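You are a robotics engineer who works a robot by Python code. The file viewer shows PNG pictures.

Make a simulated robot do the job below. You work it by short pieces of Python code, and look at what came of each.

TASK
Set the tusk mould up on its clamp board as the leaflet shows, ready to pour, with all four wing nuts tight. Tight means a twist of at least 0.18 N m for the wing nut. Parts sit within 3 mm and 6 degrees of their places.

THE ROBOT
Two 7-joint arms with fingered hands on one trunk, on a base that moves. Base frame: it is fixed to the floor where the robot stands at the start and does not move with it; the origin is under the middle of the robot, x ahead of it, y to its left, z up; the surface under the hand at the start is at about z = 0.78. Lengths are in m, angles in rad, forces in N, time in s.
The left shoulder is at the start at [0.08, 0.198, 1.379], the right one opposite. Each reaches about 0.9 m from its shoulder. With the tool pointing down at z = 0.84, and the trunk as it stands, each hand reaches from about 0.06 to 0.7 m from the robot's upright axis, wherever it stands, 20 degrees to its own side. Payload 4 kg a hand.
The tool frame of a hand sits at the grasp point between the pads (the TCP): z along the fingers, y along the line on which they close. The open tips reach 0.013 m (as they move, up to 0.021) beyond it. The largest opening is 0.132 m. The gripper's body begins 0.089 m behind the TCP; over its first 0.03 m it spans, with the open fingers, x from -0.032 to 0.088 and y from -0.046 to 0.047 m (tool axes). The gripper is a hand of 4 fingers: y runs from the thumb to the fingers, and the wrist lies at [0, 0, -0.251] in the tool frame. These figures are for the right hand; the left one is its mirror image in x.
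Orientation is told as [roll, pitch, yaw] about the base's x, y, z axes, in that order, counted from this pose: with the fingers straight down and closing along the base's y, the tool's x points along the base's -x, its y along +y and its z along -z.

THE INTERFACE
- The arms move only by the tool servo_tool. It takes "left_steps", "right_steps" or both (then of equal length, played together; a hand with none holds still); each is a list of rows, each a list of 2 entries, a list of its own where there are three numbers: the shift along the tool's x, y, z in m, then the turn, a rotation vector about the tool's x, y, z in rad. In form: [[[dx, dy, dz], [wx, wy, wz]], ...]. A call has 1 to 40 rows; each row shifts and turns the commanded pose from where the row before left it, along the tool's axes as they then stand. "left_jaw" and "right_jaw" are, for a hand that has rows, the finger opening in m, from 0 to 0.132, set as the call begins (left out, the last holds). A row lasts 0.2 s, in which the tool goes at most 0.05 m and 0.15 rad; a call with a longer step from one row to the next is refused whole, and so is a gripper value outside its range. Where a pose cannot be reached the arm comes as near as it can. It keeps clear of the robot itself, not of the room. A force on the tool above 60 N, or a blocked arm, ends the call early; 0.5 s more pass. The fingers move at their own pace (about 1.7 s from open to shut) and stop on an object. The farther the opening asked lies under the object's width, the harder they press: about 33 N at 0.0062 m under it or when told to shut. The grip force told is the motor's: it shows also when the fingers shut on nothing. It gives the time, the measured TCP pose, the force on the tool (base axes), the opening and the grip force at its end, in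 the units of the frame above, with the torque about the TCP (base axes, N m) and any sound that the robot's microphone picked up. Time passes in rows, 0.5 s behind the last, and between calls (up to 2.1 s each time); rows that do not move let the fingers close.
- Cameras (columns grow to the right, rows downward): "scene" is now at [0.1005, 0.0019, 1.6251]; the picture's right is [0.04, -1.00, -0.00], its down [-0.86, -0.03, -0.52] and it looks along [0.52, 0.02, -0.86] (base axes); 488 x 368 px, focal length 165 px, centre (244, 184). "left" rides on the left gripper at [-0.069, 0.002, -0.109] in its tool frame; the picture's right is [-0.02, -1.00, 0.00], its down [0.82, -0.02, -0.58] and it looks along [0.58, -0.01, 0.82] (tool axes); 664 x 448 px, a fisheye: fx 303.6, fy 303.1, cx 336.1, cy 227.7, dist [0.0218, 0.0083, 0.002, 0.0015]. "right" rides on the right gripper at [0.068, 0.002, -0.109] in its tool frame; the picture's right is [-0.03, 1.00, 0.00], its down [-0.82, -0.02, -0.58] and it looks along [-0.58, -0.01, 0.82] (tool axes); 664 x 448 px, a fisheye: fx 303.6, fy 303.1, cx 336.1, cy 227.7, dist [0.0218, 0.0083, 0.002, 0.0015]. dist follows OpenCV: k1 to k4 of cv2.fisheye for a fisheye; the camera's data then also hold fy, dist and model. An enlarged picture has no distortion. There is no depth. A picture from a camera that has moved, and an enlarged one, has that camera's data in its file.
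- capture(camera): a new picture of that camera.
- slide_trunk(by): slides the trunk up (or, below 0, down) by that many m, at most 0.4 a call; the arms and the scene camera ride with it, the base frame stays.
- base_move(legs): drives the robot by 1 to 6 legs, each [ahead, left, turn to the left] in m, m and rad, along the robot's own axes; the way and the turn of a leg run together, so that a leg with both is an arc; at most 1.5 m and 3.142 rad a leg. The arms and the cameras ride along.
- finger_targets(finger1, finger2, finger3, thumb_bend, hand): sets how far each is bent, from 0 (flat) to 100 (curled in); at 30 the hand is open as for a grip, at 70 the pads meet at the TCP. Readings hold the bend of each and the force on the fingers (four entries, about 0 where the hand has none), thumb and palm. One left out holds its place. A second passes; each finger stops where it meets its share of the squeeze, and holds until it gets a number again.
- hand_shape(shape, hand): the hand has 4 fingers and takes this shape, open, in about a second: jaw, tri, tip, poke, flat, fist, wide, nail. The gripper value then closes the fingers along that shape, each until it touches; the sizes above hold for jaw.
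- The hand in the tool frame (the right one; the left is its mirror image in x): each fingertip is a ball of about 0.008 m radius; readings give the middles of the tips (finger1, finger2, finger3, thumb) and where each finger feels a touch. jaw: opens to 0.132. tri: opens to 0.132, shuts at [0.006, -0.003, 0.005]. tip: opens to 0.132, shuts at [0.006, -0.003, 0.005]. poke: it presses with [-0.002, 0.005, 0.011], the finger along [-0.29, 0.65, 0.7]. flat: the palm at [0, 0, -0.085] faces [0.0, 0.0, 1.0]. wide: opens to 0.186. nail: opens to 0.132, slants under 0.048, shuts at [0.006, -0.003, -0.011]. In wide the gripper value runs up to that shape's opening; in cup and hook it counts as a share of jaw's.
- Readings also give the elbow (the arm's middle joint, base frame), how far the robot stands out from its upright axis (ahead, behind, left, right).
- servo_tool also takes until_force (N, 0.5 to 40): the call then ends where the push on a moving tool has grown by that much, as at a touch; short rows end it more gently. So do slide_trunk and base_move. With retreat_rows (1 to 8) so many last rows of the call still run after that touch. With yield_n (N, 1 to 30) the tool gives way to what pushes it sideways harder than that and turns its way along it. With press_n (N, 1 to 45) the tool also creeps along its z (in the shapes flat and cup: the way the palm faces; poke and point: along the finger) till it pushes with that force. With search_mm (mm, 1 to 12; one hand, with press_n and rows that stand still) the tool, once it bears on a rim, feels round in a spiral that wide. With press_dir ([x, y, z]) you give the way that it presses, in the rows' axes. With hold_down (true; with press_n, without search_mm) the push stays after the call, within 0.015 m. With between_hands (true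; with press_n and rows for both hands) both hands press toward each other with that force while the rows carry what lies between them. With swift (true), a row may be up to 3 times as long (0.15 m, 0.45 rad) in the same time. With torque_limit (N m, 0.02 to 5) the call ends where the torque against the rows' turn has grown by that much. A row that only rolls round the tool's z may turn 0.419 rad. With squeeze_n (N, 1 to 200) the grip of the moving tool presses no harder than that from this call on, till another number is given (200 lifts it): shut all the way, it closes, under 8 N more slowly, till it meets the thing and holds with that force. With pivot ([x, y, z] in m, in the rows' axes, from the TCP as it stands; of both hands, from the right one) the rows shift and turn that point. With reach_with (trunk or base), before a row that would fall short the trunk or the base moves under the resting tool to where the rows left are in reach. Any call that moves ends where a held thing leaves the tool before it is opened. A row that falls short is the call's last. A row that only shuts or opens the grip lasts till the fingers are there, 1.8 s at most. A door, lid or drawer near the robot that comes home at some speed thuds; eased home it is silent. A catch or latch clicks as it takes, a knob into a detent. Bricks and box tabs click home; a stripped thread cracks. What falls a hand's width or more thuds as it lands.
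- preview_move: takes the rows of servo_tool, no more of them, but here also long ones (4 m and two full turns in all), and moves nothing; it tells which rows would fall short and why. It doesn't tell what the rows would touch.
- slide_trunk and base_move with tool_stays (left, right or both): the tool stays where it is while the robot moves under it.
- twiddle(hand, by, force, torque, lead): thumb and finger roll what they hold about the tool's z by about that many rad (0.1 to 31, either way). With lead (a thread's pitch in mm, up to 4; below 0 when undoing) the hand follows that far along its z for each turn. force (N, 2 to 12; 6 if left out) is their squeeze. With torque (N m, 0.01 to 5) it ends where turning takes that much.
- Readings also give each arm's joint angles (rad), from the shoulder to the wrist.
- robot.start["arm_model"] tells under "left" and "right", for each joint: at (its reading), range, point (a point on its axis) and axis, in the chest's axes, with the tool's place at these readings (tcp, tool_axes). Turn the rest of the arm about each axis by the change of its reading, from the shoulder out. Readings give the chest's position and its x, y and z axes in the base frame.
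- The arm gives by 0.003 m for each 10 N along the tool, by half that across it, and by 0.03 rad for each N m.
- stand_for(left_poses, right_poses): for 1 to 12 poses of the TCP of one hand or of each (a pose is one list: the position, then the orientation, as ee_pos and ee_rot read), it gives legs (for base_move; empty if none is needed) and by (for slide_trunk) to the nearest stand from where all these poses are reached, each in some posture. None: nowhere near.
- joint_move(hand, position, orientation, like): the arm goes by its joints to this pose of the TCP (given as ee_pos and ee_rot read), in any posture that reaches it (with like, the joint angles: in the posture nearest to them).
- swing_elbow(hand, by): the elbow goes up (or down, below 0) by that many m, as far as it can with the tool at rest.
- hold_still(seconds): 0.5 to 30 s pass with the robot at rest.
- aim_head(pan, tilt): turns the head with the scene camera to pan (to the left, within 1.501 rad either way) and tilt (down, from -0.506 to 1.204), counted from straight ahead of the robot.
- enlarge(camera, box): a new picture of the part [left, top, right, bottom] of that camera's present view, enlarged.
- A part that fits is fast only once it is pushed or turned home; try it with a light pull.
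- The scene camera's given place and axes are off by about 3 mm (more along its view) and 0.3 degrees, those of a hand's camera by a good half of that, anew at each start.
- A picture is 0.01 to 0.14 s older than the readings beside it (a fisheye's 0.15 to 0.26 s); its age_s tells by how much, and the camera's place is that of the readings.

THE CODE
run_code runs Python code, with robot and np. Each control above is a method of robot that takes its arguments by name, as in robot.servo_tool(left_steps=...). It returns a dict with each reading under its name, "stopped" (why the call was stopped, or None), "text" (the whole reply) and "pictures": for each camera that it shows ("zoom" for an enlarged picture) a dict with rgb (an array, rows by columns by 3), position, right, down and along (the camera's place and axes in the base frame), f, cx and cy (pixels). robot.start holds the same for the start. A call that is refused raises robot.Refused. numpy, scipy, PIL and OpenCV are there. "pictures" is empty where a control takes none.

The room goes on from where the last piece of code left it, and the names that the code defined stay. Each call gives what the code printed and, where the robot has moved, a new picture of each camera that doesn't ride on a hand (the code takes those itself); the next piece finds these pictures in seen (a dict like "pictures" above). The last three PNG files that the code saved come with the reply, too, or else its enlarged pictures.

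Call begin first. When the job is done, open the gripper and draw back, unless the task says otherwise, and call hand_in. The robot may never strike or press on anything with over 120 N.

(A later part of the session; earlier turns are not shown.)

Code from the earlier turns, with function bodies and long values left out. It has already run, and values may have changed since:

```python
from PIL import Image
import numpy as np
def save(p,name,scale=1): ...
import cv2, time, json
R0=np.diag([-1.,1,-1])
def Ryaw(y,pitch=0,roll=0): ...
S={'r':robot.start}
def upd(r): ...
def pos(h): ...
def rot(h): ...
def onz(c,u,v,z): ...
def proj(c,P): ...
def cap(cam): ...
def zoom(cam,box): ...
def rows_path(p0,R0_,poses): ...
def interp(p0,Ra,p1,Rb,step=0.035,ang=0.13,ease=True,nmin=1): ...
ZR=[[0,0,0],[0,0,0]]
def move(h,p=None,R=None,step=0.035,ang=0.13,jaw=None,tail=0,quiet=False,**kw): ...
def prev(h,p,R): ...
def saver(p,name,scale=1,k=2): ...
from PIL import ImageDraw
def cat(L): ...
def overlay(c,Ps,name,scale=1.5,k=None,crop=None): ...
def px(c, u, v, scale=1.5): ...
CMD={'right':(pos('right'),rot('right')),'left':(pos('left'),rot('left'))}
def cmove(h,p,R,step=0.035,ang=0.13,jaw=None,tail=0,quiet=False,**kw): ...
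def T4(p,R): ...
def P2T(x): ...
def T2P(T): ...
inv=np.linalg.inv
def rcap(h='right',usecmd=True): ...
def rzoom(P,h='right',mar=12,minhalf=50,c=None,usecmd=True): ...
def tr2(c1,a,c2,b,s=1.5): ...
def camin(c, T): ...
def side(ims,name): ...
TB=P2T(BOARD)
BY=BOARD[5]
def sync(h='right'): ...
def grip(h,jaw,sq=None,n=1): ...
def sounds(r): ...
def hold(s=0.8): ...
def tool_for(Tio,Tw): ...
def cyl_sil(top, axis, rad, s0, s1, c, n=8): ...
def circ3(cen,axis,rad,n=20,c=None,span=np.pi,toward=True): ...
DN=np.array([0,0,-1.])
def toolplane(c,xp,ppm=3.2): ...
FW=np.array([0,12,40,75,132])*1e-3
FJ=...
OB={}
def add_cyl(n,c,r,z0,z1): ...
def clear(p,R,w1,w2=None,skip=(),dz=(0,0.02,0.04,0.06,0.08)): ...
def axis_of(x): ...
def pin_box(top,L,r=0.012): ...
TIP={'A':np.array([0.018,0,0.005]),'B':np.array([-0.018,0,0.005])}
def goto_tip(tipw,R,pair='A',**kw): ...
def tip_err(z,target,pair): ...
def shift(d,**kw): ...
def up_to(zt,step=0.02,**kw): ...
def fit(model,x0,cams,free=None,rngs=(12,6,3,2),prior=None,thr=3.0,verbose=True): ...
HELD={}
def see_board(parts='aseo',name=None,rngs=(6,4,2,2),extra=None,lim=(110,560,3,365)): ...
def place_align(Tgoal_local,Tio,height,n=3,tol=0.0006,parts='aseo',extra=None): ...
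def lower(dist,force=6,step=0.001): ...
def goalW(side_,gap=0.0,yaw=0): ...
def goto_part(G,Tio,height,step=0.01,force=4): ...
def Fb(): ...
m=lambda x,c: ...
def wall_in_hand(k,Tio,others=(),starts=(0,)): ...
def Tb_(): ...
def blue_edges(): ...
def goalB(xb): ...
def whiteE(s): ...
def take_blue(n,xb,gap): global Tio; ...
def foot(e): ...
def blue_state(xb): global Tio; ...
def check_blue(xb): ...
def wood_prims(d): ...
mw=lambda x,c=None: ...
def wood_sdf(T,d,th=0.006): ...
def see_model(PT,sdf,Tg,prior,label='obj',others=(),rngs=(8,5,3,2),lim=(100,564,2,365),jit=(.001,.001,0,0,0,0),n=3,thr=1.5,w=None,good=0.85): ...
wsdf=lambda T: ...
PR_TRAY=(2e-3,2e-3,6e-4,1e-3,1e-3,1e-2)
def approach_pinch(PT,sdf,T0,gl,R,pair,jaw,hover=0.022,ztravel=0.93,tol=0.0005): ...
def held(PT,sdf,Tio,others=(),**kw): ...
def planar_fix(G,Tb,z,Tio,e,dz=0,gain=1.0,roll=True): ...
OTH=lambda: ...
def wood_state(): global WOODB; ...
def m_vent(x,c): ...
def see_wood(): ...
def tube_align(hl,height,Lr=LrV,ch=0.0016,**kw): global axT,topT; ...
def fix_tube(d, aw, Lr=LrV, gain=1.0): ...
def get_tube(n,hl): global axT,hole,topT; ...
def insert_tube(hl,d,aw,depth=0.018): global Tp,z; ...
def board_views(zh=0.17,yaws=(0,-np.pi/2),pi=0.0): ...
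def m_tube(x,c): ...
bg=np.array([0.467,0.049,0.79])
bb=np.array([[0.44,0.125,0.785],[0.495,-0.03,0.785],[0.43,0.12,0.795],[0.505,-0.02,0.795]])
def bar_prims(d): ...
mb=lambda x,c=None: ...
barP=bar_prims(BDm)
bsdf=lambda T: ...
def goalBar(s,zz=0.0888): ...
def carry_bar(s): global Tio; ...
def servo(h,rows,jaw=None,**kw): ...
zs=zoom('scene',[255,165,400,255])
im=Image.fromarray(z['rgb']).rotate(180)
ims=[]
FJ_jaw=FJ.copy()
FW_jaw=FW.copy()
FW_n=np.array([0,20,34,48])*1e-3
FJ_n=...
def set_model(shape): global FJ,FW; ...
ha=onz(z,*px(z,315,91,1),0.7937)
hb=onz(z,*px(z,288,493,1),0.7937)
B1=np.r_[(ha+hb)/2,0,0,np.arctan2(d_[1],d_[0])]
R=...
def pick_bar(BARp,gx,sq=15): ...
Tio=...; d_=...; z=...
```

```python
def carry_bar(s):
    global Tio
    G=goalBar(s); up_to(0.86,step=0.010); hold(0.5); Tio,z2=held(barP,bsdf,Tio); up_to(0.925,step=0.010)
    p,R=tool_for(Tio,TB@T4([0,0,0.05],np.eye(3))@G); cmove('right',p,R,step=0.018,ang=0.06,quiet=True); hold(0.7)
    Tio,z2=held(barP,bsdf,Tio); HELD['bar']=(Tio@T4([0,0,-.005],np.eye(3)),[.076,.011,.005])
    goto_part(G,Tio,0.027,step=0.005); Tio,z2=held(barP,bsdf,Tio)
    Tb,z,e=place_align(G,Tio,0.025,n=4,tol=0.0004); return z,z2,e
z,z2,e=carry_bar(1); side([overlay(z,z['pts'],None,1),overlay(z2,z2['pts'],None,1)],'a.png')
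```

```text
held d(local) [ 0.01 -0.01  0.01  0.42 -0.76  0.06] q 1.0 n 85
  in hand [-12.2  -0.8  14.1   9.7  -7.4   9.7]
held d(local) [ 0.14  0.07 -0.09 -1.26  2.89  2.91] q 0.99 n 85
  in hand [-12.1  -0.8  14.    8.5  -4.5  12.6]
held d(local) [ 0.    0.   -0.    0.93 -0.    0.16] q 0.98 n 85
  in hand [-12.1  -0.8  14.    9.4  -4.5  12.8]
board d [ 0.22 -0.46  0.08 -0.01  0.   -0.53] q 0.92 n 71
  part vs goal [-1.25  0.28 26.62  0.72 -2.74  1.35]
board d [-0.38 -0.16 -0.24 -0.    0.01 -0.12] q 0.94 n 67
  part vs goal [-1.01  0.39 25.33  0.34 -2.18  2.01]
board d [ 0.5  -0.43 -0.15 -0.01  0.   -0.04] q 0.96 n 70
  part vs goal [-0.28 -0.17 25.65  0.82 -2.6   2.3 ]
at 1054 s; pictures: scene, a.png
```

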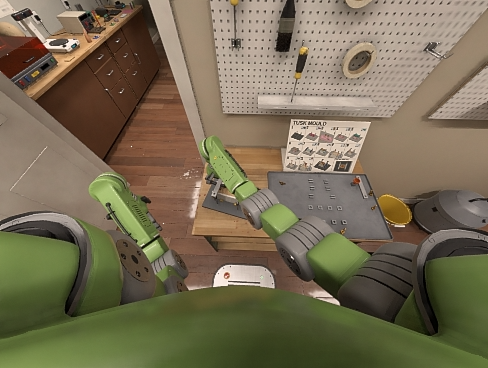

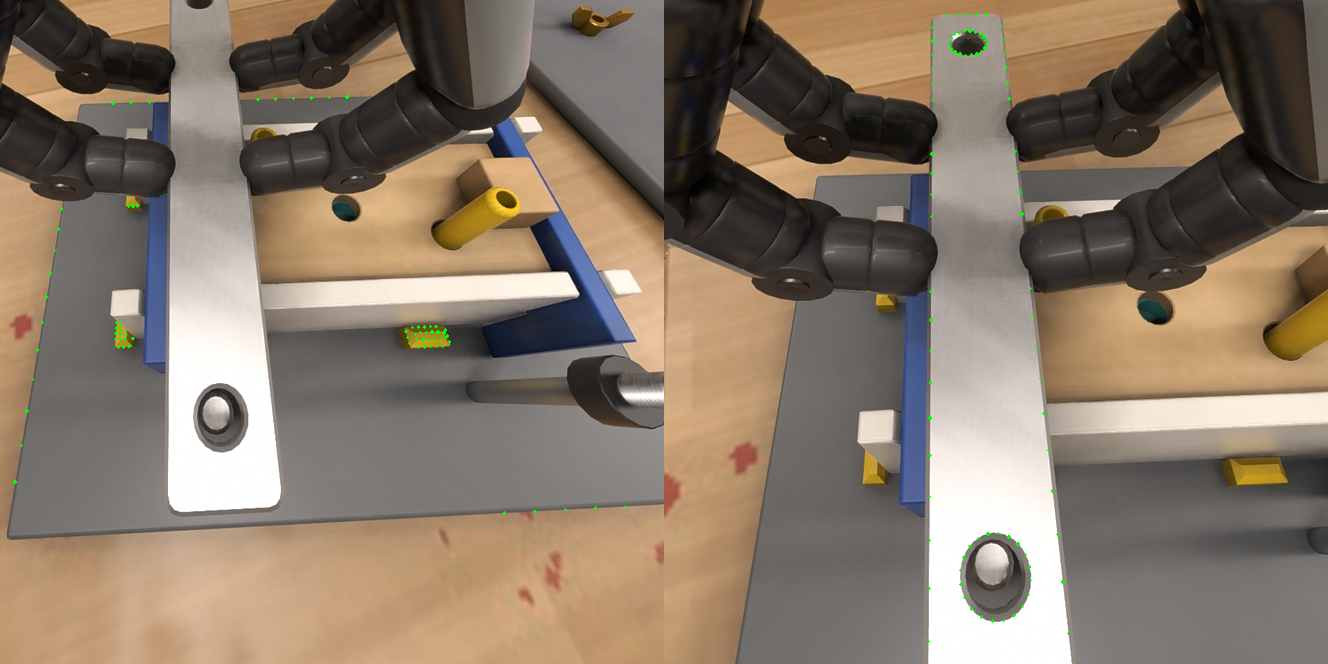

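```python
st=lower(0.028,4,step=0.0015); Tio,z2=held(barP,bsdf,Tio); Tb,z,e=place_align(goalBar(1),Tio,0,n=0); print(Fb(),Tb_(),S['r']['right_finger forces']); overlay(z2,z2['pts'],'a.png',1)
```

```text
>> ["stopped in row 19 (right hand): the force on the tool changed by as much as was asked; the commanded pose now lies on the row's line, as far along as the tool got"]
lower: stopped dz -25.4 F [0.16, -0.07, 0.25] T [-0.02, -0.01, -0.01]
held d(local) [-0.01 -0.06  0.11  2.05  1.81  0.55] q 0.85 n 85
  in hand [-12.1  -0.8  14.1  11.4  -2.7  13.4]
board d [ 0.21 -0.06 -0.27 -0.01  0.12 -0.22] q 0.98 n 89
  part vs goal [-0.1  -0.02  0.34  2.99 -0.24  2.13]
[-0.0284 -0.1723  0.25  ] [-0.0146  0.0169 -0.01  ] [12.4, 11.9, 12.6, 0.0, 11.1, 0.0]
at 1059 s; pictures: scene, a.png
```

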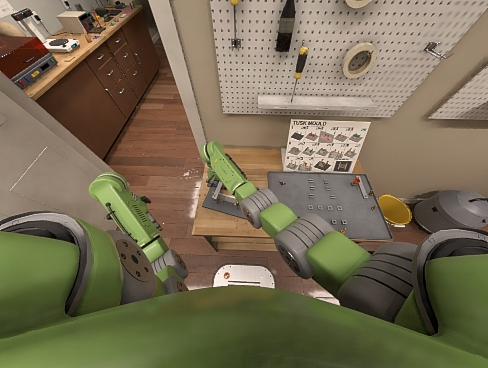

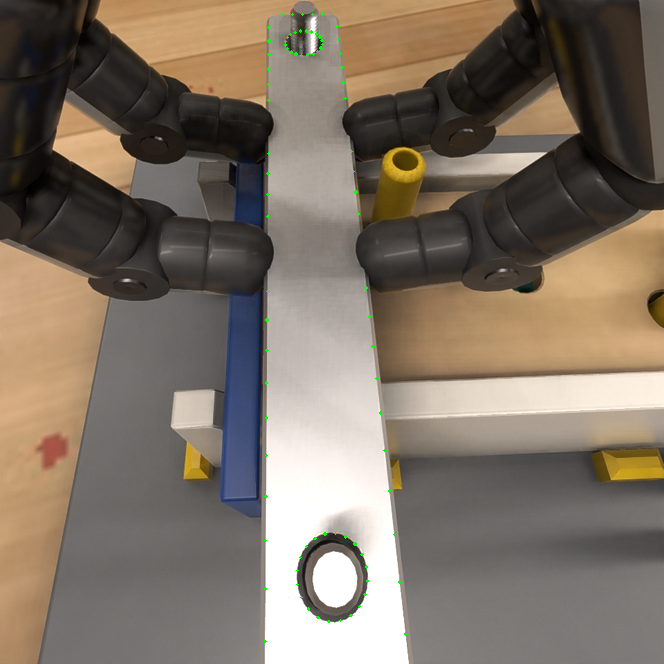

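```python
grip('right',0.030); HELD.clear(); shift([0,0,0.025],step=0.004,quiet=True); up_to(0.96)
OB['barL']=bsdf(TB@goalBar(1,0.0891))
hold(0.6); Tb,z=see_board(); T,z2,q=see_model(barP,bsdf,TB@goalBar(1,0.0891),(1e-3,1e-3,1e-3,1e-2,1e-2,1e-2)); print('bar in board',np.round(T2P(inv(Tb)@z['tool']@inv(z2['tool'])@T)*1e3,2))
print(pos('left'),S['r']['left_ee_rot'],S['r']['chest position'])
pl=pos('left'); move('left',[pl[0]+0.0,pl[1]+0.03,1.01],rot('left'),quiet=False)
cmove('right',[0.58,0.05,0.96],Ryaw(0),quiet=True)
def drive(dy):
    x0=np.array(S['r']['robot x, y, heading']); r=upd(robot.base_move(legs=[[0.09-x0[0],dy-x0[1],-x0[2]]])); sounds(r); hold(0.8); sync(); print('base',S['r']['robot x, y, heading'],'right',pos('right'),'left',pos('left'))
drive(0.045)
```

```text
right t 1060.6 p [0.6256 0.4246 0.8713] rpy [-0.009  0.003 -0.26 ] F [0.2, -0.4, -0.4] T [0.03, -0.03, 0.0] w 0.0297 g 0.0 stop None
  fingers [0.0, 0.0, 0.0, 0.0, 0.0, 0.0] [[0.0185, 0.0235, -0.0109], [-0.0179, 0.0233, -0.0112], [-0.0171, -0.0234, -0.011], [0.0181, -0.0228, -0.0108]] None
board d [ 0.01 -0.11 -0.14  0.06  0.08 -0.55] q 0.87 n 164
obj d(local) [ 0.01 -0.2  -0.26  0.81  2.07  1.55] q 0.95 n 98
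bar in board [   57.89     0.07    88.99     0.89     2.   -1568.7 ]
[0.4173 0.7002 0.932 ] [0.0, 0.001, 2.2] [0.0917, 0.2811, 1.3674]
left t 1065.8 p [0.4192 0.7301 1.01  ] rpy [0.    0.001 2.2  ] F [-0.4, 0.3, -0.1] T [-0.01, 0.01, 0.0] w 0.1319 g 0.0 stop None
base [0.0831, 0.054, -0.002] right [ 0.5795 -0.1784  0.959 ] left [0.4196 0.5031 1.0106]
at 1072 s; pictures: scene, 2063_zoom.png, 2065_zoom.png
```

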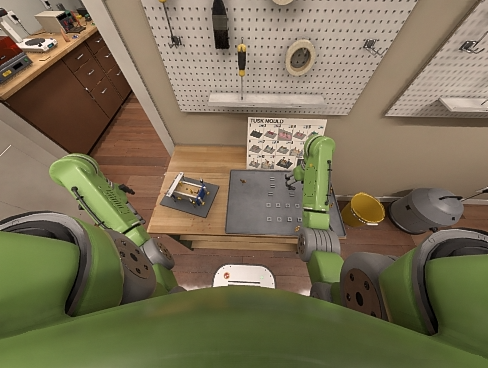

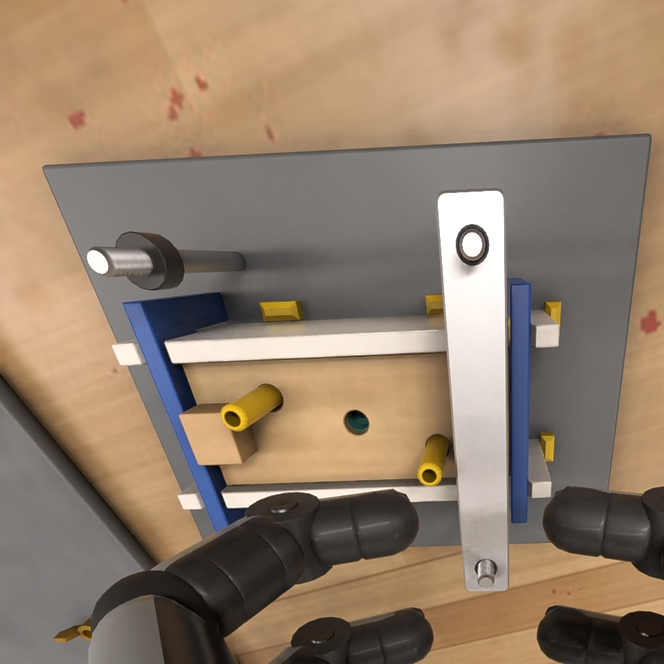

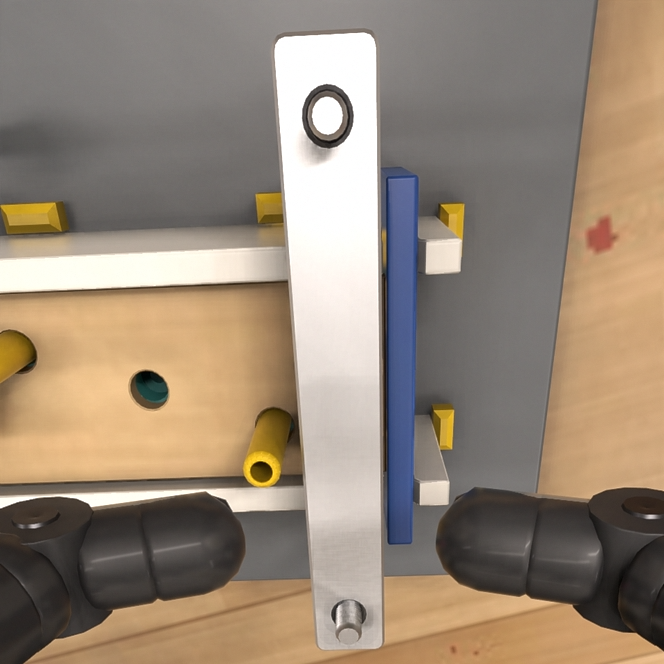

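```python
fg=np.array([0.675,-0.365,0.80]); fb=np.array([[x,y,zz] for x in(0.60,0.77) for y in(-0.30,-0.43) for zz in(0.785,)]+[[0.70,-0.31,0.85]])
VF=[]
for yaw,pi in [(0,-0.15),(1.2,-0.1),(-1.2,-0.1)]:
    R=Ryaw(yaw,pi); p=fg-R@np.array([-0.025,0,0.10]); t=prev('right',p,R)
    if 'every row' not in t: print(yaw,t[:200]); continue
    cmove('right',p,R,quiet=True,jaw=0.12); hold(0.9); VF.append(rzoom(fb,mar=6))
saver(VF[0],'a.png',1.5); saver(VF[-1],'b.png',1.5); print(len(VF))
```

```text
3
at 1083 s; pictures: scene, a.png, b.png
```

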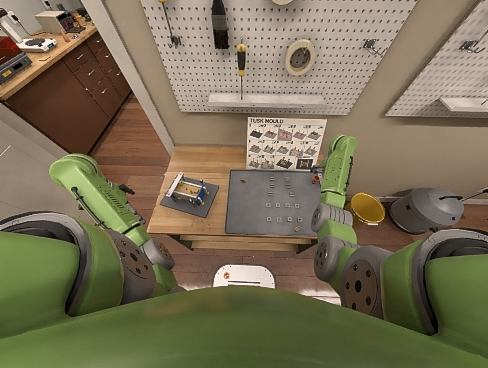

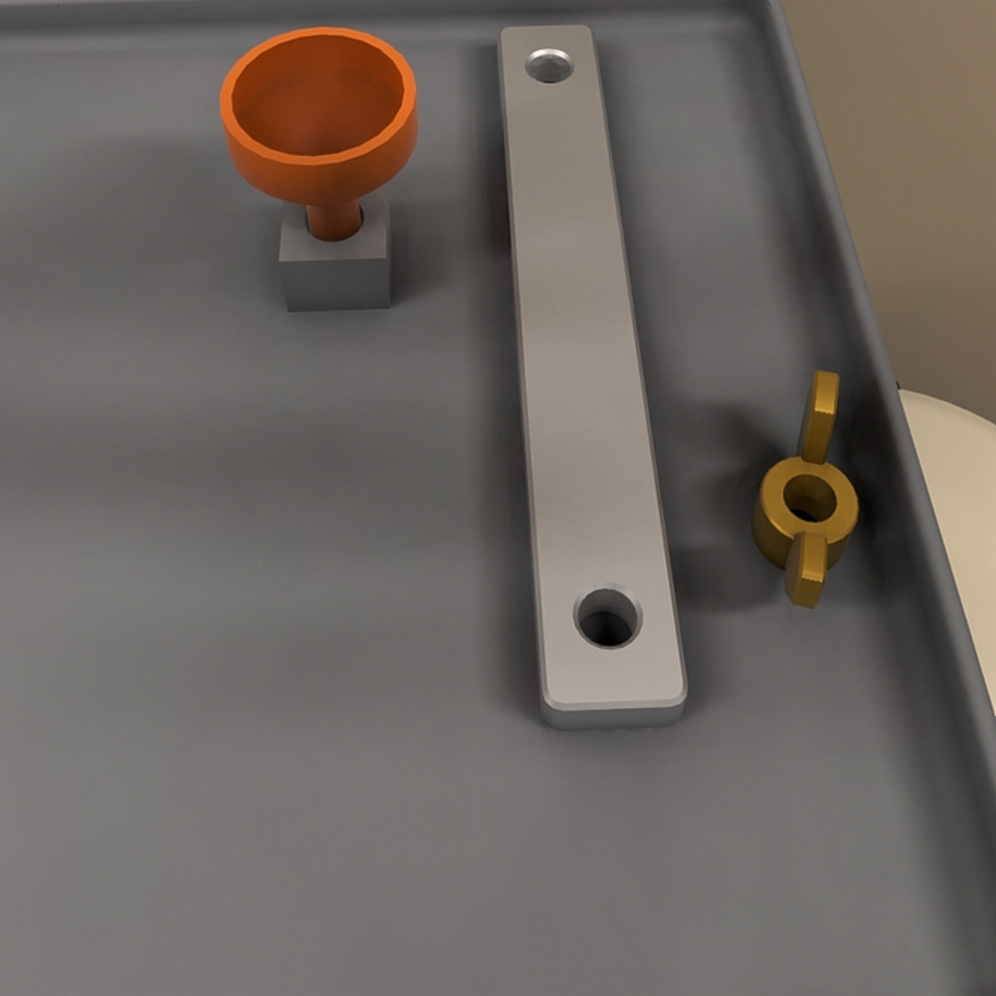

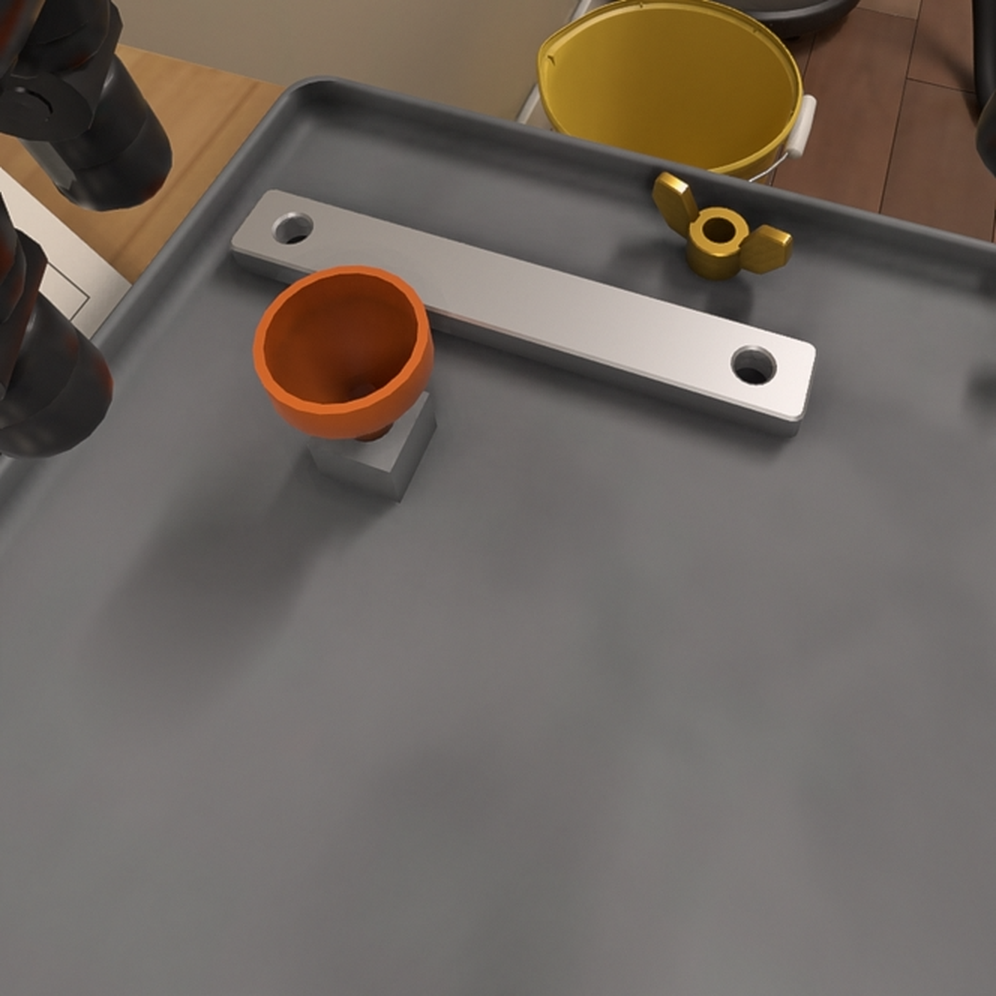

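```python
A,B=VF[0],VF[2]
pts=dict(barFar=((549,65),(292,227)),barNear=((608,616),(753,364)),fun=((319,95),(342,340)),nut=((809,494),(718,229)),wingFarTop=((827,377),(665,178)),wingNearTop=((812,560),(778,231)),holderC=((390,258),(428,393)),trayCorner=((770,0),(318,78)))
Q={}
for n,(a,b) in pts.items(): Q[n],e=tr2(A,a,B,b); print(n,Q[n],e)
d_=Q['barFar']-Q['barNear']; B2=np.r_[((Q['barFar']+Q['barNear'])/2)[:2],0.7937,0,0,np.arctan2(d_[1],d_[0])]; print(B2)
def m_fun(x,c):
    top=x[:3]; return cat([circ3(top,DN,x[3],36,c),circ3(top,DN,x[4],36,c)])
FUN=fit(m_fun,np.r_[Q['fun'],0.015,0.0135],VF,rngs=(10,5,3))
def m_hub(x,c):
    top=x[:3]; return cat([circ3(top,DN,x[3],24,c),circ3(top,DN,x[4],20,c),cyl_sil(top,DN,x[3]+0.0003,0.001,0.008,c,6)])
NUT=fit(m_hub,np.r_[Q['nut'],0.0075,0.0042],VF,rngs=(8,5,3))
zn=rzoom(pin_box(Q['nut']+[0,0,0.012],0.024,0.022),mar=2,minhalf=40); saver(zn,'a.png',1.2)
```

```text
barFar [ 0.7615 -0.383   0.7943] [0.21, 0.21]
barNear [ 0.6374 -0.384   0.7934] [0.34, 0.34]
fun [ 0.7145 -0.3382  0.8328] [0.2, 0.2]
nut [ 0.6554 -0.4186  0.7963] [0.1, 0.1]
wingFarTop [ 0.6719 -0.4233  0.8053] [0.07, 0.07]
wingNearTop [ 0.6398 -0.4145  0.8063] [0.73, 0.73]
holderC [ 0.7053 -0.349   0.7985] [0.01, 0.01]
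trayCorner [ 0.7841 -0.4365  0.7925] [0.78, 0.78]
[ 0.6995 -0.3835  0.7937  0.      0.      0.0079]
fit n 216 of 216 med px 0.34 x [ 0.7143 -0.3383  0.8338  0.0149  0.0149]
fit n 152 of 168 med px 0.64 x [ 0.6548 -0.4187  0.7957  0.0077  0.0043]
at 1083 s; pictures: a.png
```

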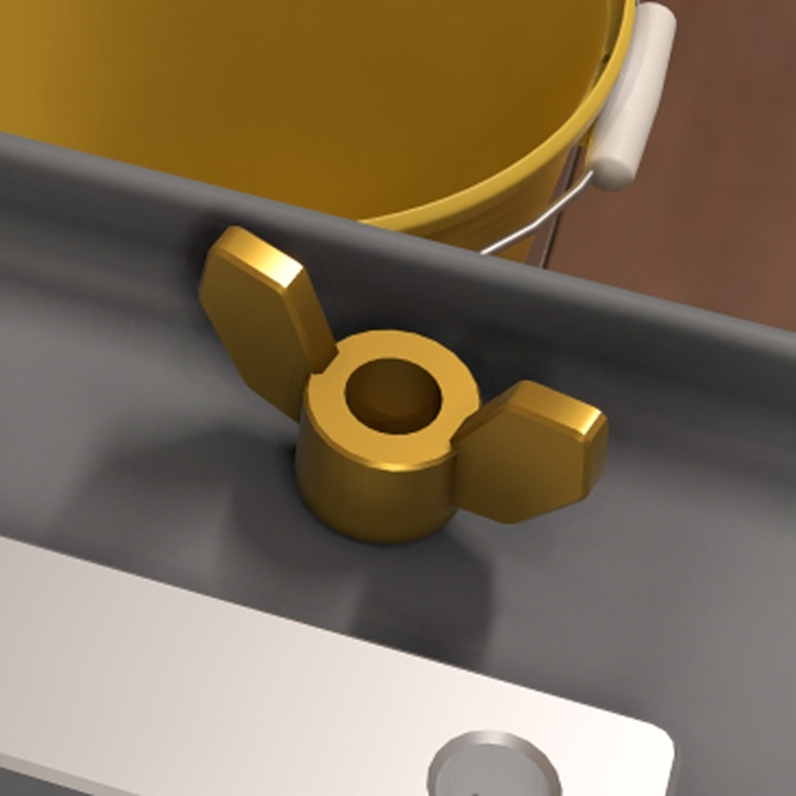

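```python
NA=np.array([0.6551,-0.4187,0.7957,0,0,-0.268])
xh=fit(m_hub,NUT,[zn],free=[0,1],rngs=(16,8,4,2)); TN=P2T(np.r_[xh[:3],0,0,-0.268]); cn=camin(zn,TN); print(cn['position'])
ppm=18; xs_=np.arange(-26,26,1/ppm)*1e-3; zs_=np.arange(14,-16,-1/ppm)*1e-3; Zg,Xg=np.meshgrid(zs_,xs_,indexing='ij')
uv=proj(cn,np.stack([Xg,np.full_like(Xg,0.002),Zg],-1)).astype(np.float32)-.5
im=Image.fromarray(cv2.remap(np.ascontiguousarray(zn['rgb']),uv[...,0],uv[...,1],cv2.INTER_CUBIC)); d=ImageDraw.Draw(im,'RGBA')
for x in range(-25,26,5): u=(x+26)*ppm; d.line([(u,0),(u,im.height)],fill=(0,255,0,70)); d.text((u+2,2),str(x),fill=(255,255,255))
for zz in range(-15,15,5): v=(14-zz)*ppm; d.line([(0,v),(im.width,v)],fill=(0,255,0,70)); d.text((2,v),str(zz),fill=(255,255,255))
im.save('a.png')
```

```text
fit n 46 of 56 med px 0.44 x [ 0.6551 -0.4188  0.7957  0.0077  0.0043]
[-0.0634  0.1524  0.2069]
at 1083 s; pictures: a.png
```

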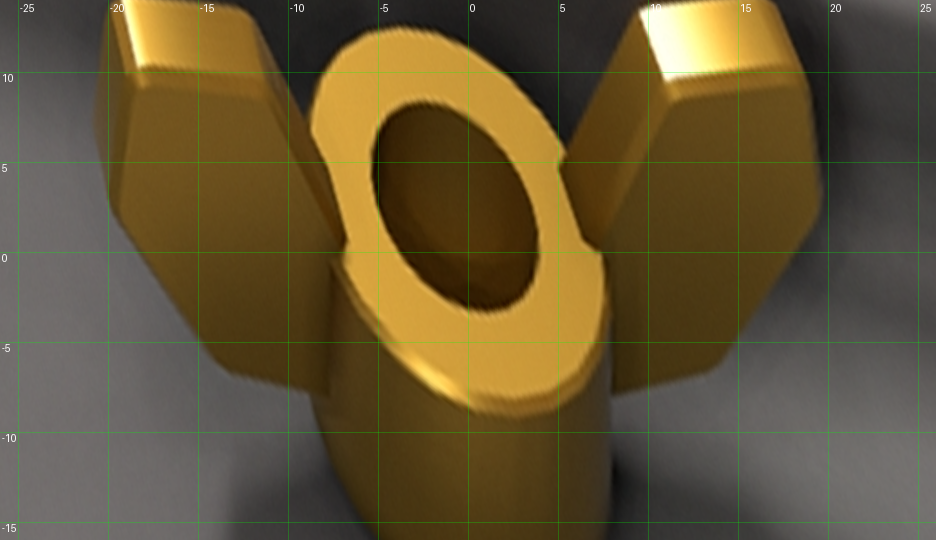

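```python
print(S['r']['text'] if 'text' in S['r'] else S['r'])
c=rcap(); saver(c,'a.png',1.5)
s=cap('scene'); saver(s,'b.png',2,k=0)
```

```text
time: 1083.2
left_ee_pos: [0.4204, 0.5003, 1.01]
left_ee_rot: [0.0, 0.0, 2.196]
left_ft_force: [-0.2, -0.2, 0.8]
left_mean force: [-0.01, 0.23, 0.06]
left_wrist_torque: [0.01, 0.03, 0.02]
left_grip_width: 0.1319
left_grasp_force: 0.0
left_shape: jaw
left_bend: [30.0, 30.0, 30.0, 30.0]
left_finger forces: [0.0, 0.1, 0.1, 0.0, 0.0, 0.1]
left_fingertips: [[-0.0182, 0.0736, 0.0047], [0.0177, 0.0743, 0.0051], [0.0181, -0.0738, 0.0053], [-0.0173, -0.0735, 0.0056]]
left_joint angles: [0.792, -0.548, 1.484, 1.129, 1.829, 2.88, -1.48]
left_elbow: [0.2142, 0.2978, 1.1493]
right_ee_pos: [0.6625, -0.3313, 0.8973]
right_ee_rot: [-0.001, -0.1, -1.2]
right_ft_force: [0.4, -0.1, 0.5]
right_mean force: [0.09, -0.09, -0.26]
right_wrist_torque: [-0.02, 0.03, 0.01]
right_grip_width: 0.1181
right_grasp_force: 0.0
right_shape: nail
right_bend: [34.0, 34.0, 34.0, 35.0]
right_finger forces: [0.1, 0.0, 0.0, 0.0, 0.1, 0.0]
right_fingertips: [[0.0181, 0.068, 0.0052], [-0.0179, 0.0675, 0.005], [-0.0176, -0.0684, 0.0052], [0.0189, -0.0677, 0.0045]]
right_joint angles: [0.323, 0.398, 0.342, 1.077, 2.299, 2.18, 1.665]
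right_elbow: [0.3619, -0.2103, 1.1071]
trunk travel left (down, up): [-0.773, 0.067]
robot x, y, heading: [0.0831, 0.054, -0.002]
stands out: [0.658, 0.275, 0.532, 0.436]
chest position: [0.0902, 0.051, 1.3621]
chest axes: [[1.0, -0.0018, -0.002], [0.0018, 1.0, 0.0], [0.002, 0.0, 1.0]]
head pan, tilt: [0.04, 1.026]
at 1083 s; pictures: a.png, b.png
```

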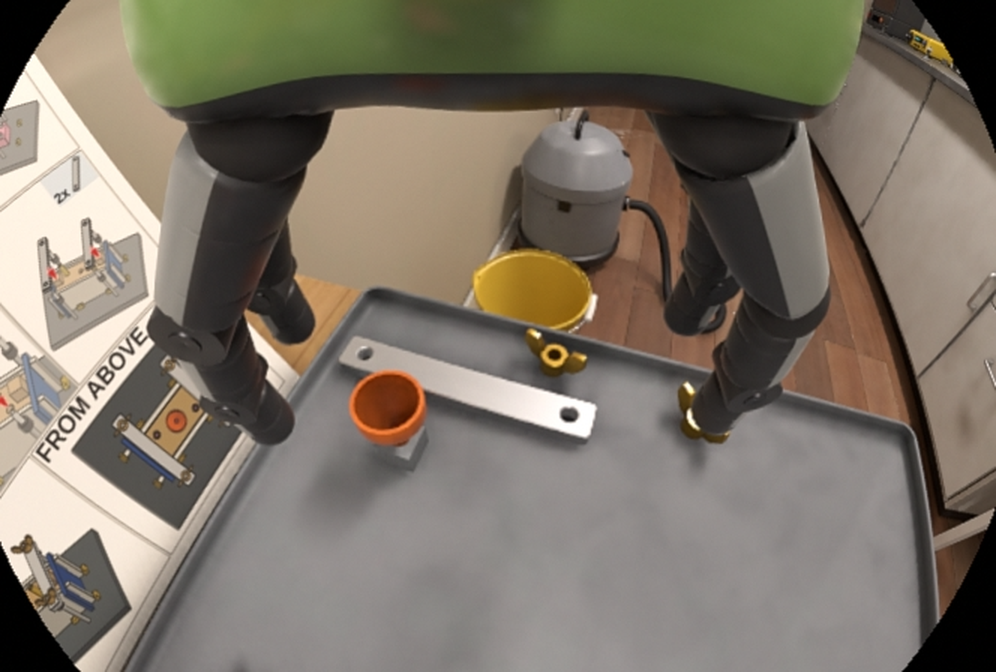

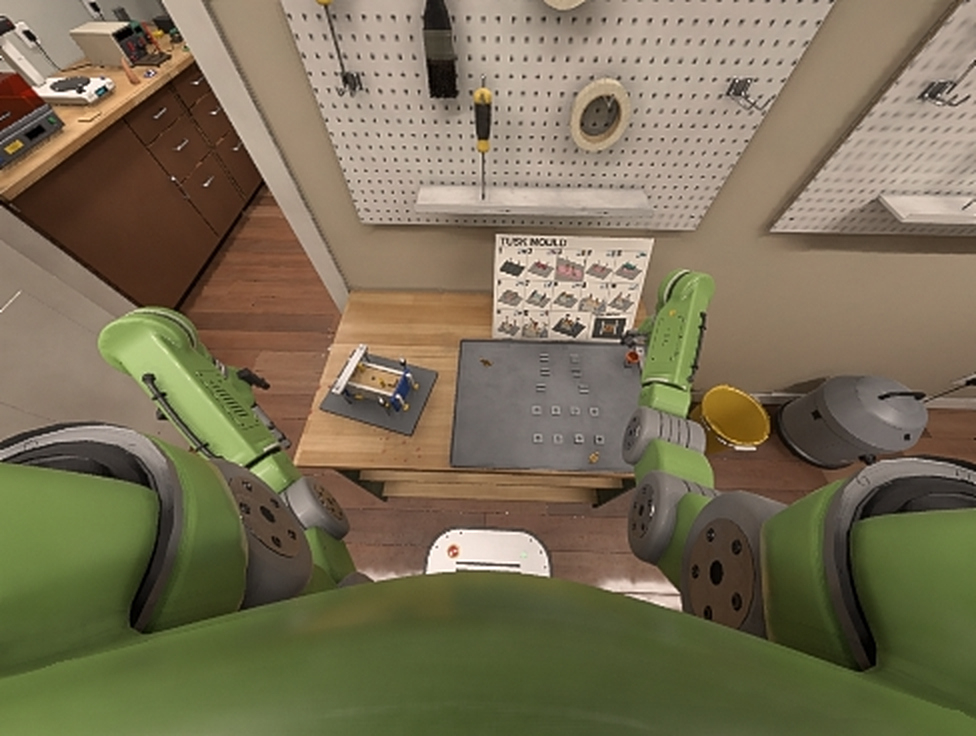

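```python
up_to(0.93)
upd(robot.hand_shape(shape='jaw',hand='right')); set_model('jaw'); hold(0.6); sync()
add_cyl('funnel',np.array([0.7143,-0.3383]),0.0168,0.784,0.834)
add_cyl('nutA',np.array([0.6551,-0.4187]),0.020,0.784,0.8065)
add_cyl('nutB',np.array([0.567,-0.411]),0.022,0.784,0.8065)
R=Ryaw(0.008)
p=np.array([0.660,-0.3838,0.7937+0.0145])
print(clear(p,R,0.002,skip=()))
cmove('right',[p[0],p[1],0.93],R,jaw=0.002,quiet=True)
cmove('right',p+[0,0,0.03],R,step=0.015,quiet=True); hold(0.8)
T,z,q=see_model(barP,bsdf,P2T(np.array(B2)),PR_TRAY); print(T2P(T)); overlay(z,z['pts'],'a.png',1)
saver(rcap(),'b.png',1.5); print(S['r']['right_fingertips'],pos('right'))
```

```text
(np.float64(-3.6), 'nutA', 'A2')
obj d(local) [-0.49  1.4  -0.4  -0.    0.09 -2.35] q 1.0 n 77
[ 0.699  -0.3821  0.7933 -0.      0.0001  0.0056]
[[0.0181, 0.0046, 0.0049], [-0.018, 0.0054, 0.0058], [-0.0179, -0.0046, 0.0066], [0.0185, -0.0056, 0.0051]] [ 0.6597 -0.3838  0.8389]
at 1091 s; pictures: scene, a.png, b.png
```

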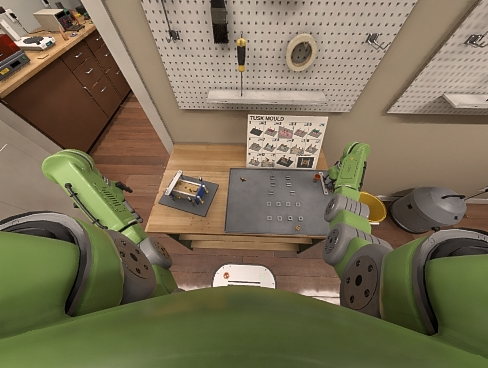

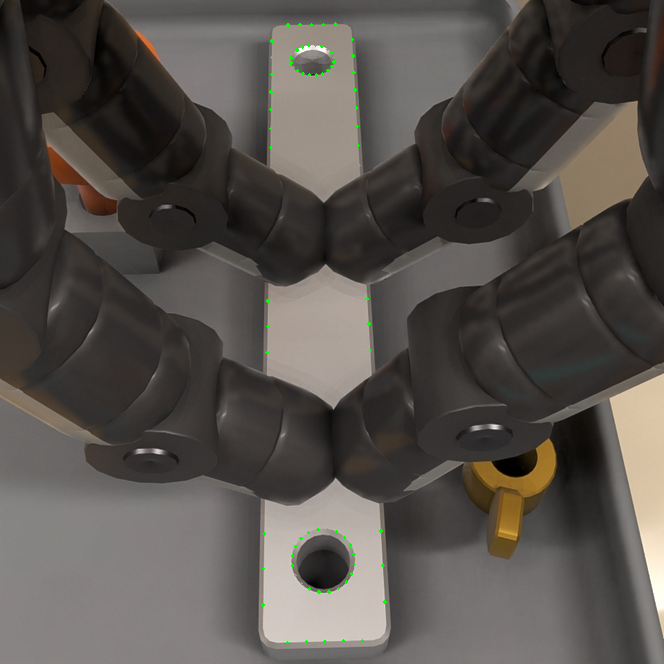

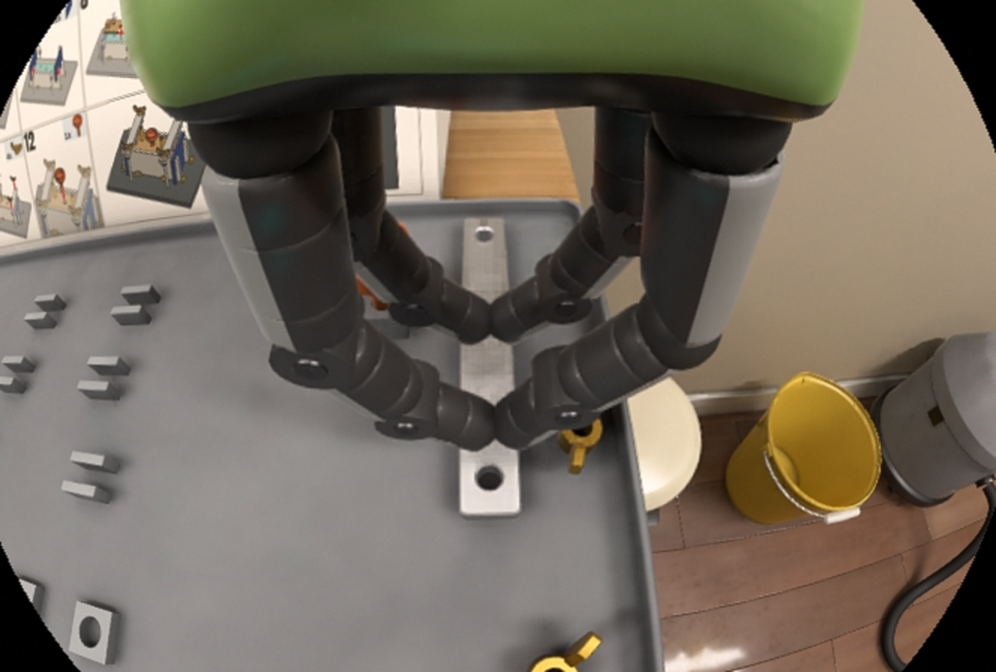

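```python
B2=list(T2P(T))
shift([0,0.0022,0],quiet=True); shift([0,0,-0.024],step=0.004,until_force=3,quiet=True); hold(0.5)
lower(0.012,3,step=0.001); r=S['r']; print(pos('right'),r['right_finger forces'],r.get('right_touch'))
T,z,q=see_model(barP,bsdf,P2T(np.array(B2)),PR_TRAY); print(T2P(T)); overlay(z,z['pts'],'a.png',1)
```

```text
>> ["stopped in row 10 (right hand): the force on the tool changed by as much as was asked; the commanded pose now lies on the row's line, as far along as the tool got"]
lower: stopped dz -6.2 F [-0.01, -0.13, 0.36] T [0.0, 0.01, 0.01]
[ 0.6604 -0.3815  0.808 ] [0.1, 0.0, 0.1, 0.1, 0.0, 0.1] None
obj d(local) [ 0.52 -0.58 -0.13  0.   -0.13 -0.07] q 0.97 n 70
[ 0.6995 -0.3827  0.7932  0.     -0.      0.0055]
at 1097 s; pictures: scene, a.png
```

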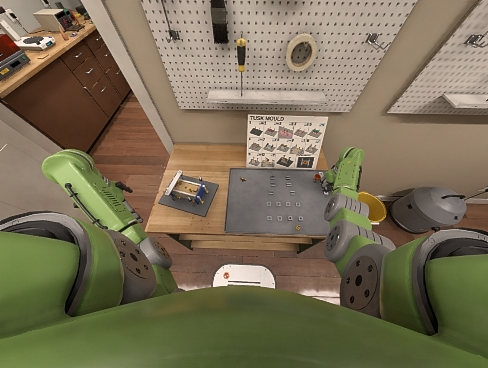

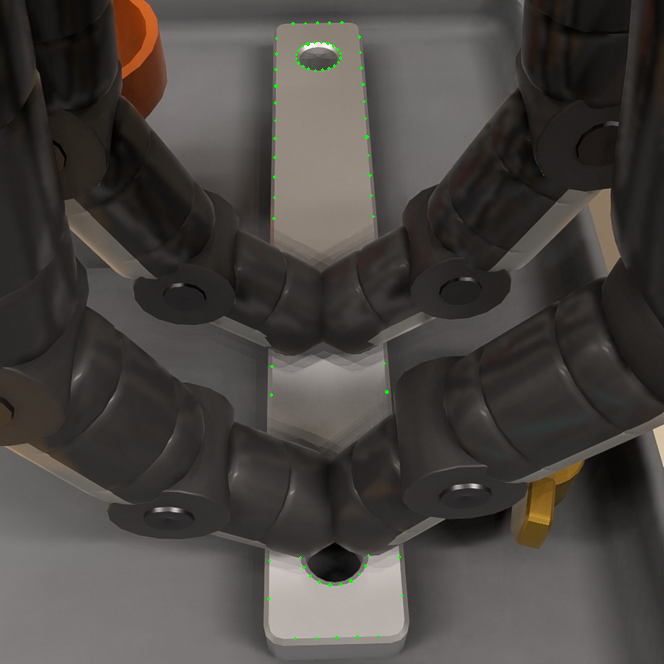

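```python
def slide(d,press=5,step=0.004,pre=2):
    p0,Ra=CMD['right']; rows=[ZR]*pre+rows_path(p0,Ra,interp(p0,Ra,p0+np.array(d),Ra,step))
    r=servo('right',rows,press_n=press); print(r['stopped'],r['right_ft_force']); r=hold(0.6); sync(); print(pos('right'),r['right_mean force'],r['right_finger forces'],r.get('right_touch'))
Tio=inv(z['tool'])@T
slide([-0.03,0.004,0],pre=5)
T,z,q=see_model(barP,bsdf,rcap()['tool']@Tio,(0.004,0.004,0.002,0.001,0.001,0.05)); print(T2P(T)); overlay(z,z['pts'],'a.png',1)
saver(rcap(),'b.png',1.5)
```

```text
None [0.1, -0.1, 4.5]
[ 0.631  -0.3784  0.8086] [0.36, -0.4, 4.46] [0.0, 0.0, 0.0, 0.1, 0.0, 0.0] None
obj d(local) [ 0.07 -1.57  3.21 -0.01  0.07 -2.27] q 0.35 n 66
[ 0.67   -0.3812  0.7967 -0.003  -0.0052  0.003 ]
at 1101 s; pictures: scene, a.png, b.png
```

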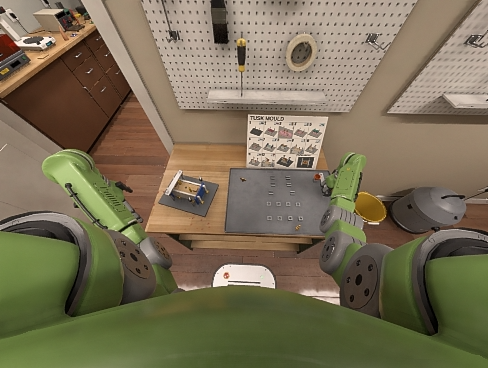

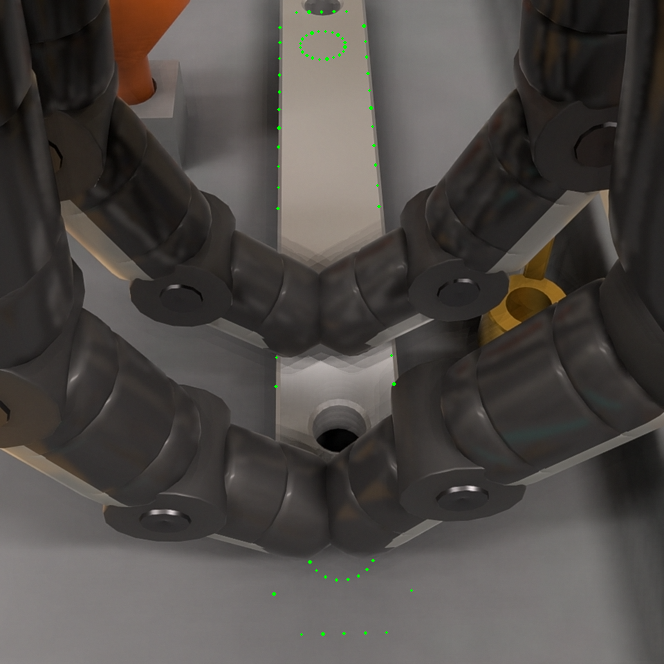

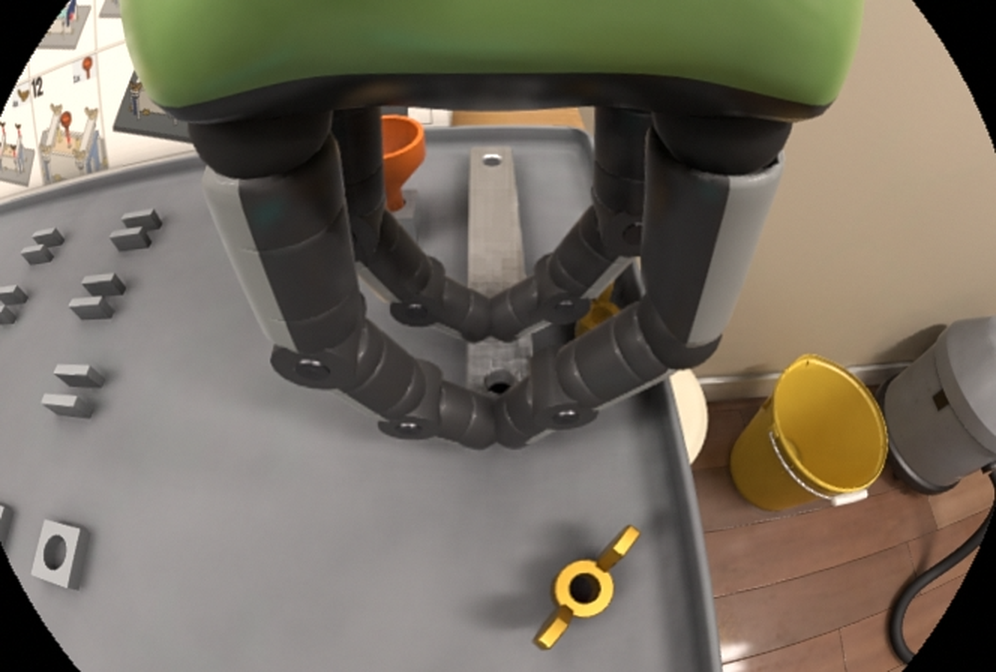

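```python
shift([0,0,0.02],step=0.01,quiet=True); hold(0.6)
T,z,q=see_model(barP,bsdf,P2T(np.array(B2)),PR_TRAY); print(T2P(T)); B2=list(T2P(T))
hole=(T@np.r_[-0.062,0,0,1])[:3]; R=Ryaw(0.005,-0.2)
goto_tip(hole+[0,0,0.022],R,'A',step=0.01,quiet=True); hold(0.8)
T,z,q=see_model(barP,bsdf,P2T(np.array(B2)),PR_TRAY); hole=(T@np.r_[-0.062,0,0,1])[:3]
print(tip_err(z,hole,'A')*1e3, S['r']['right_fingertips'])
overlay(z,z['pts'],'a.png',1)
```

```text
obj d(local) [ 3.2   0.64  0.57  0.01 -0.05 -0.07] q 0.54 n 72
[ 0.7022 -0.3815  0.7939  0.      0.      0.0055]
obj d(local) [-0.95 -0.53 -0.23 -0.    0.12  0.75] q 0.46 n 65
[  1.0221   0.3381 -20.0789] [[0.0182, 0.0039, 0.0053], [-0.0185, 0.0049, 0.0045], [-0.0179, -0.0055, 0.0051], [0.0185, -0.0056, 0.0051]]
at 1105 s; pictures: scene, a.png
```

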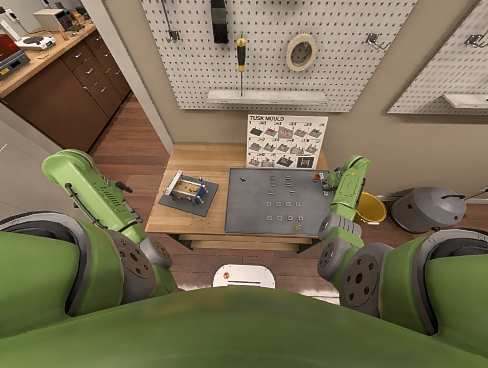

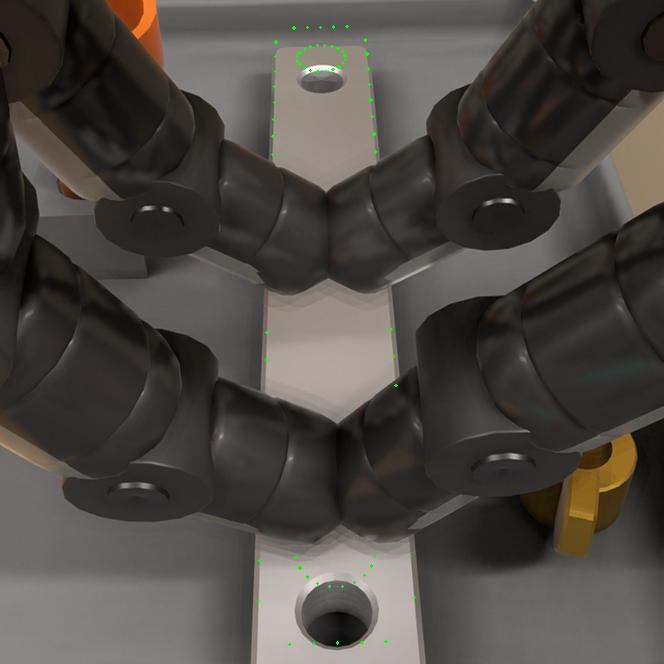

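```python
g=np.array(B2); g[0]-=0.011
T,z,q=see_model(barP,bsdf,P2T(g),(0.005,0.002,0.0006,0.001,0.001,0.01),jit=(.003,.001,0,0,0,0),n=8); print(T2P(T)); hole=(T@np.r_[-0.062,0,0,1])[:3]
print(tip_err(z,hole,'A')*1e3)
overlay(z,z['pts'],'a.png',1)
```

```text
obj d(local) [ 1.12 -0.56  0.24  0.01 -0.15  0.75] q 0.92 n 74
[ 0.6923 -0.382   0.7941  0.     -0.0001  0.0062]
[ -7.908    0.3177 -19.62  ]
at 1105 s; pictures: a.png
```

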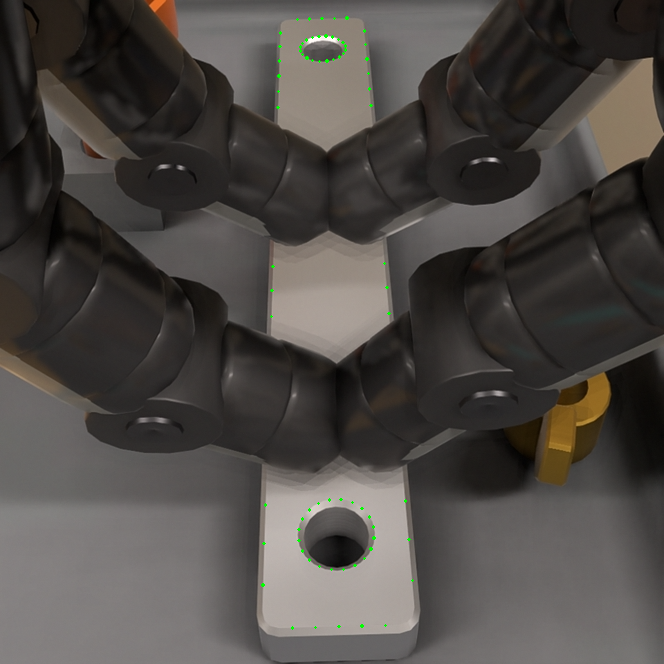

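```python
B2=list(T2P(T))
d=tip_err(z,hole,'A'); shift([d[0]-0.0018,d[1],-0.005],step=0.005,quiet=True); hold(0.6)
lower(0.012,3,step=0.001); r=S['r']; print(pos('right'),r['right_finger forces'],r.get('right_touch'))
T,z,q=see_model(barP,bsdf,P2T(np.array(B2)),PR_TRAY); hole=(T@np.r_[-0.062,0,0,1])[:3]; print(tip_err(z,hole,'A')*1e3); Tio=inv(z['tool'])@T
slide([-0.025,0.003,0],press=4,pre=4,step=0.003)
g=T2P(rcap()['tool']@Tio); g[2:5]=[0.7937,0,0]
T,z,q=see_model(barP,bsdf,P2T(g),(0.005,0.002,0.0006,0.001,0.001,0.05),jit=(.004,.001,0,0,0,0.01),n=8); print(T2P(T)); overlay(z,z['pts'],'a.png',1)
saver(rcap(),'b.png',1.5)
```

```text
>> ["stopped in row 8 (right hand): the force on the tool changed by as much as was asked; the commanded pose now lies on the row's line, as far along as the tool got"]
lower: stopped dz -7.1 F [0.28, 0.08, 0.2] T [-0.03, 0.02, -0.03]
[ 0.6466 -0.3814  0.8123] [0.0, 0.1, 0.1, 0.0, 0.0, 0.0] None
obj d(local) [-0.5   0.15  0.79  0.   -0.57 -0.77] q 0.73 n 62
[ 0.2289  0.3592 -9.1286]
None [1.0, -0.4, 6.0]
[ 0.6248 -0.3778  0.8121] [1.4, -0.31, 5.88] [0.1, 0.0, 0.0, 0.0, 0.0, 0.0] None
obj d(local) [-0.15  1.03  0.55  0.02 -0.44 13.17] q 0.8 n 61
[ 0.6693 -0.3768  0.7942  0.     -0.0004  0.0191]
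at 1113 s; pictures: scene, a.png, b.png
```

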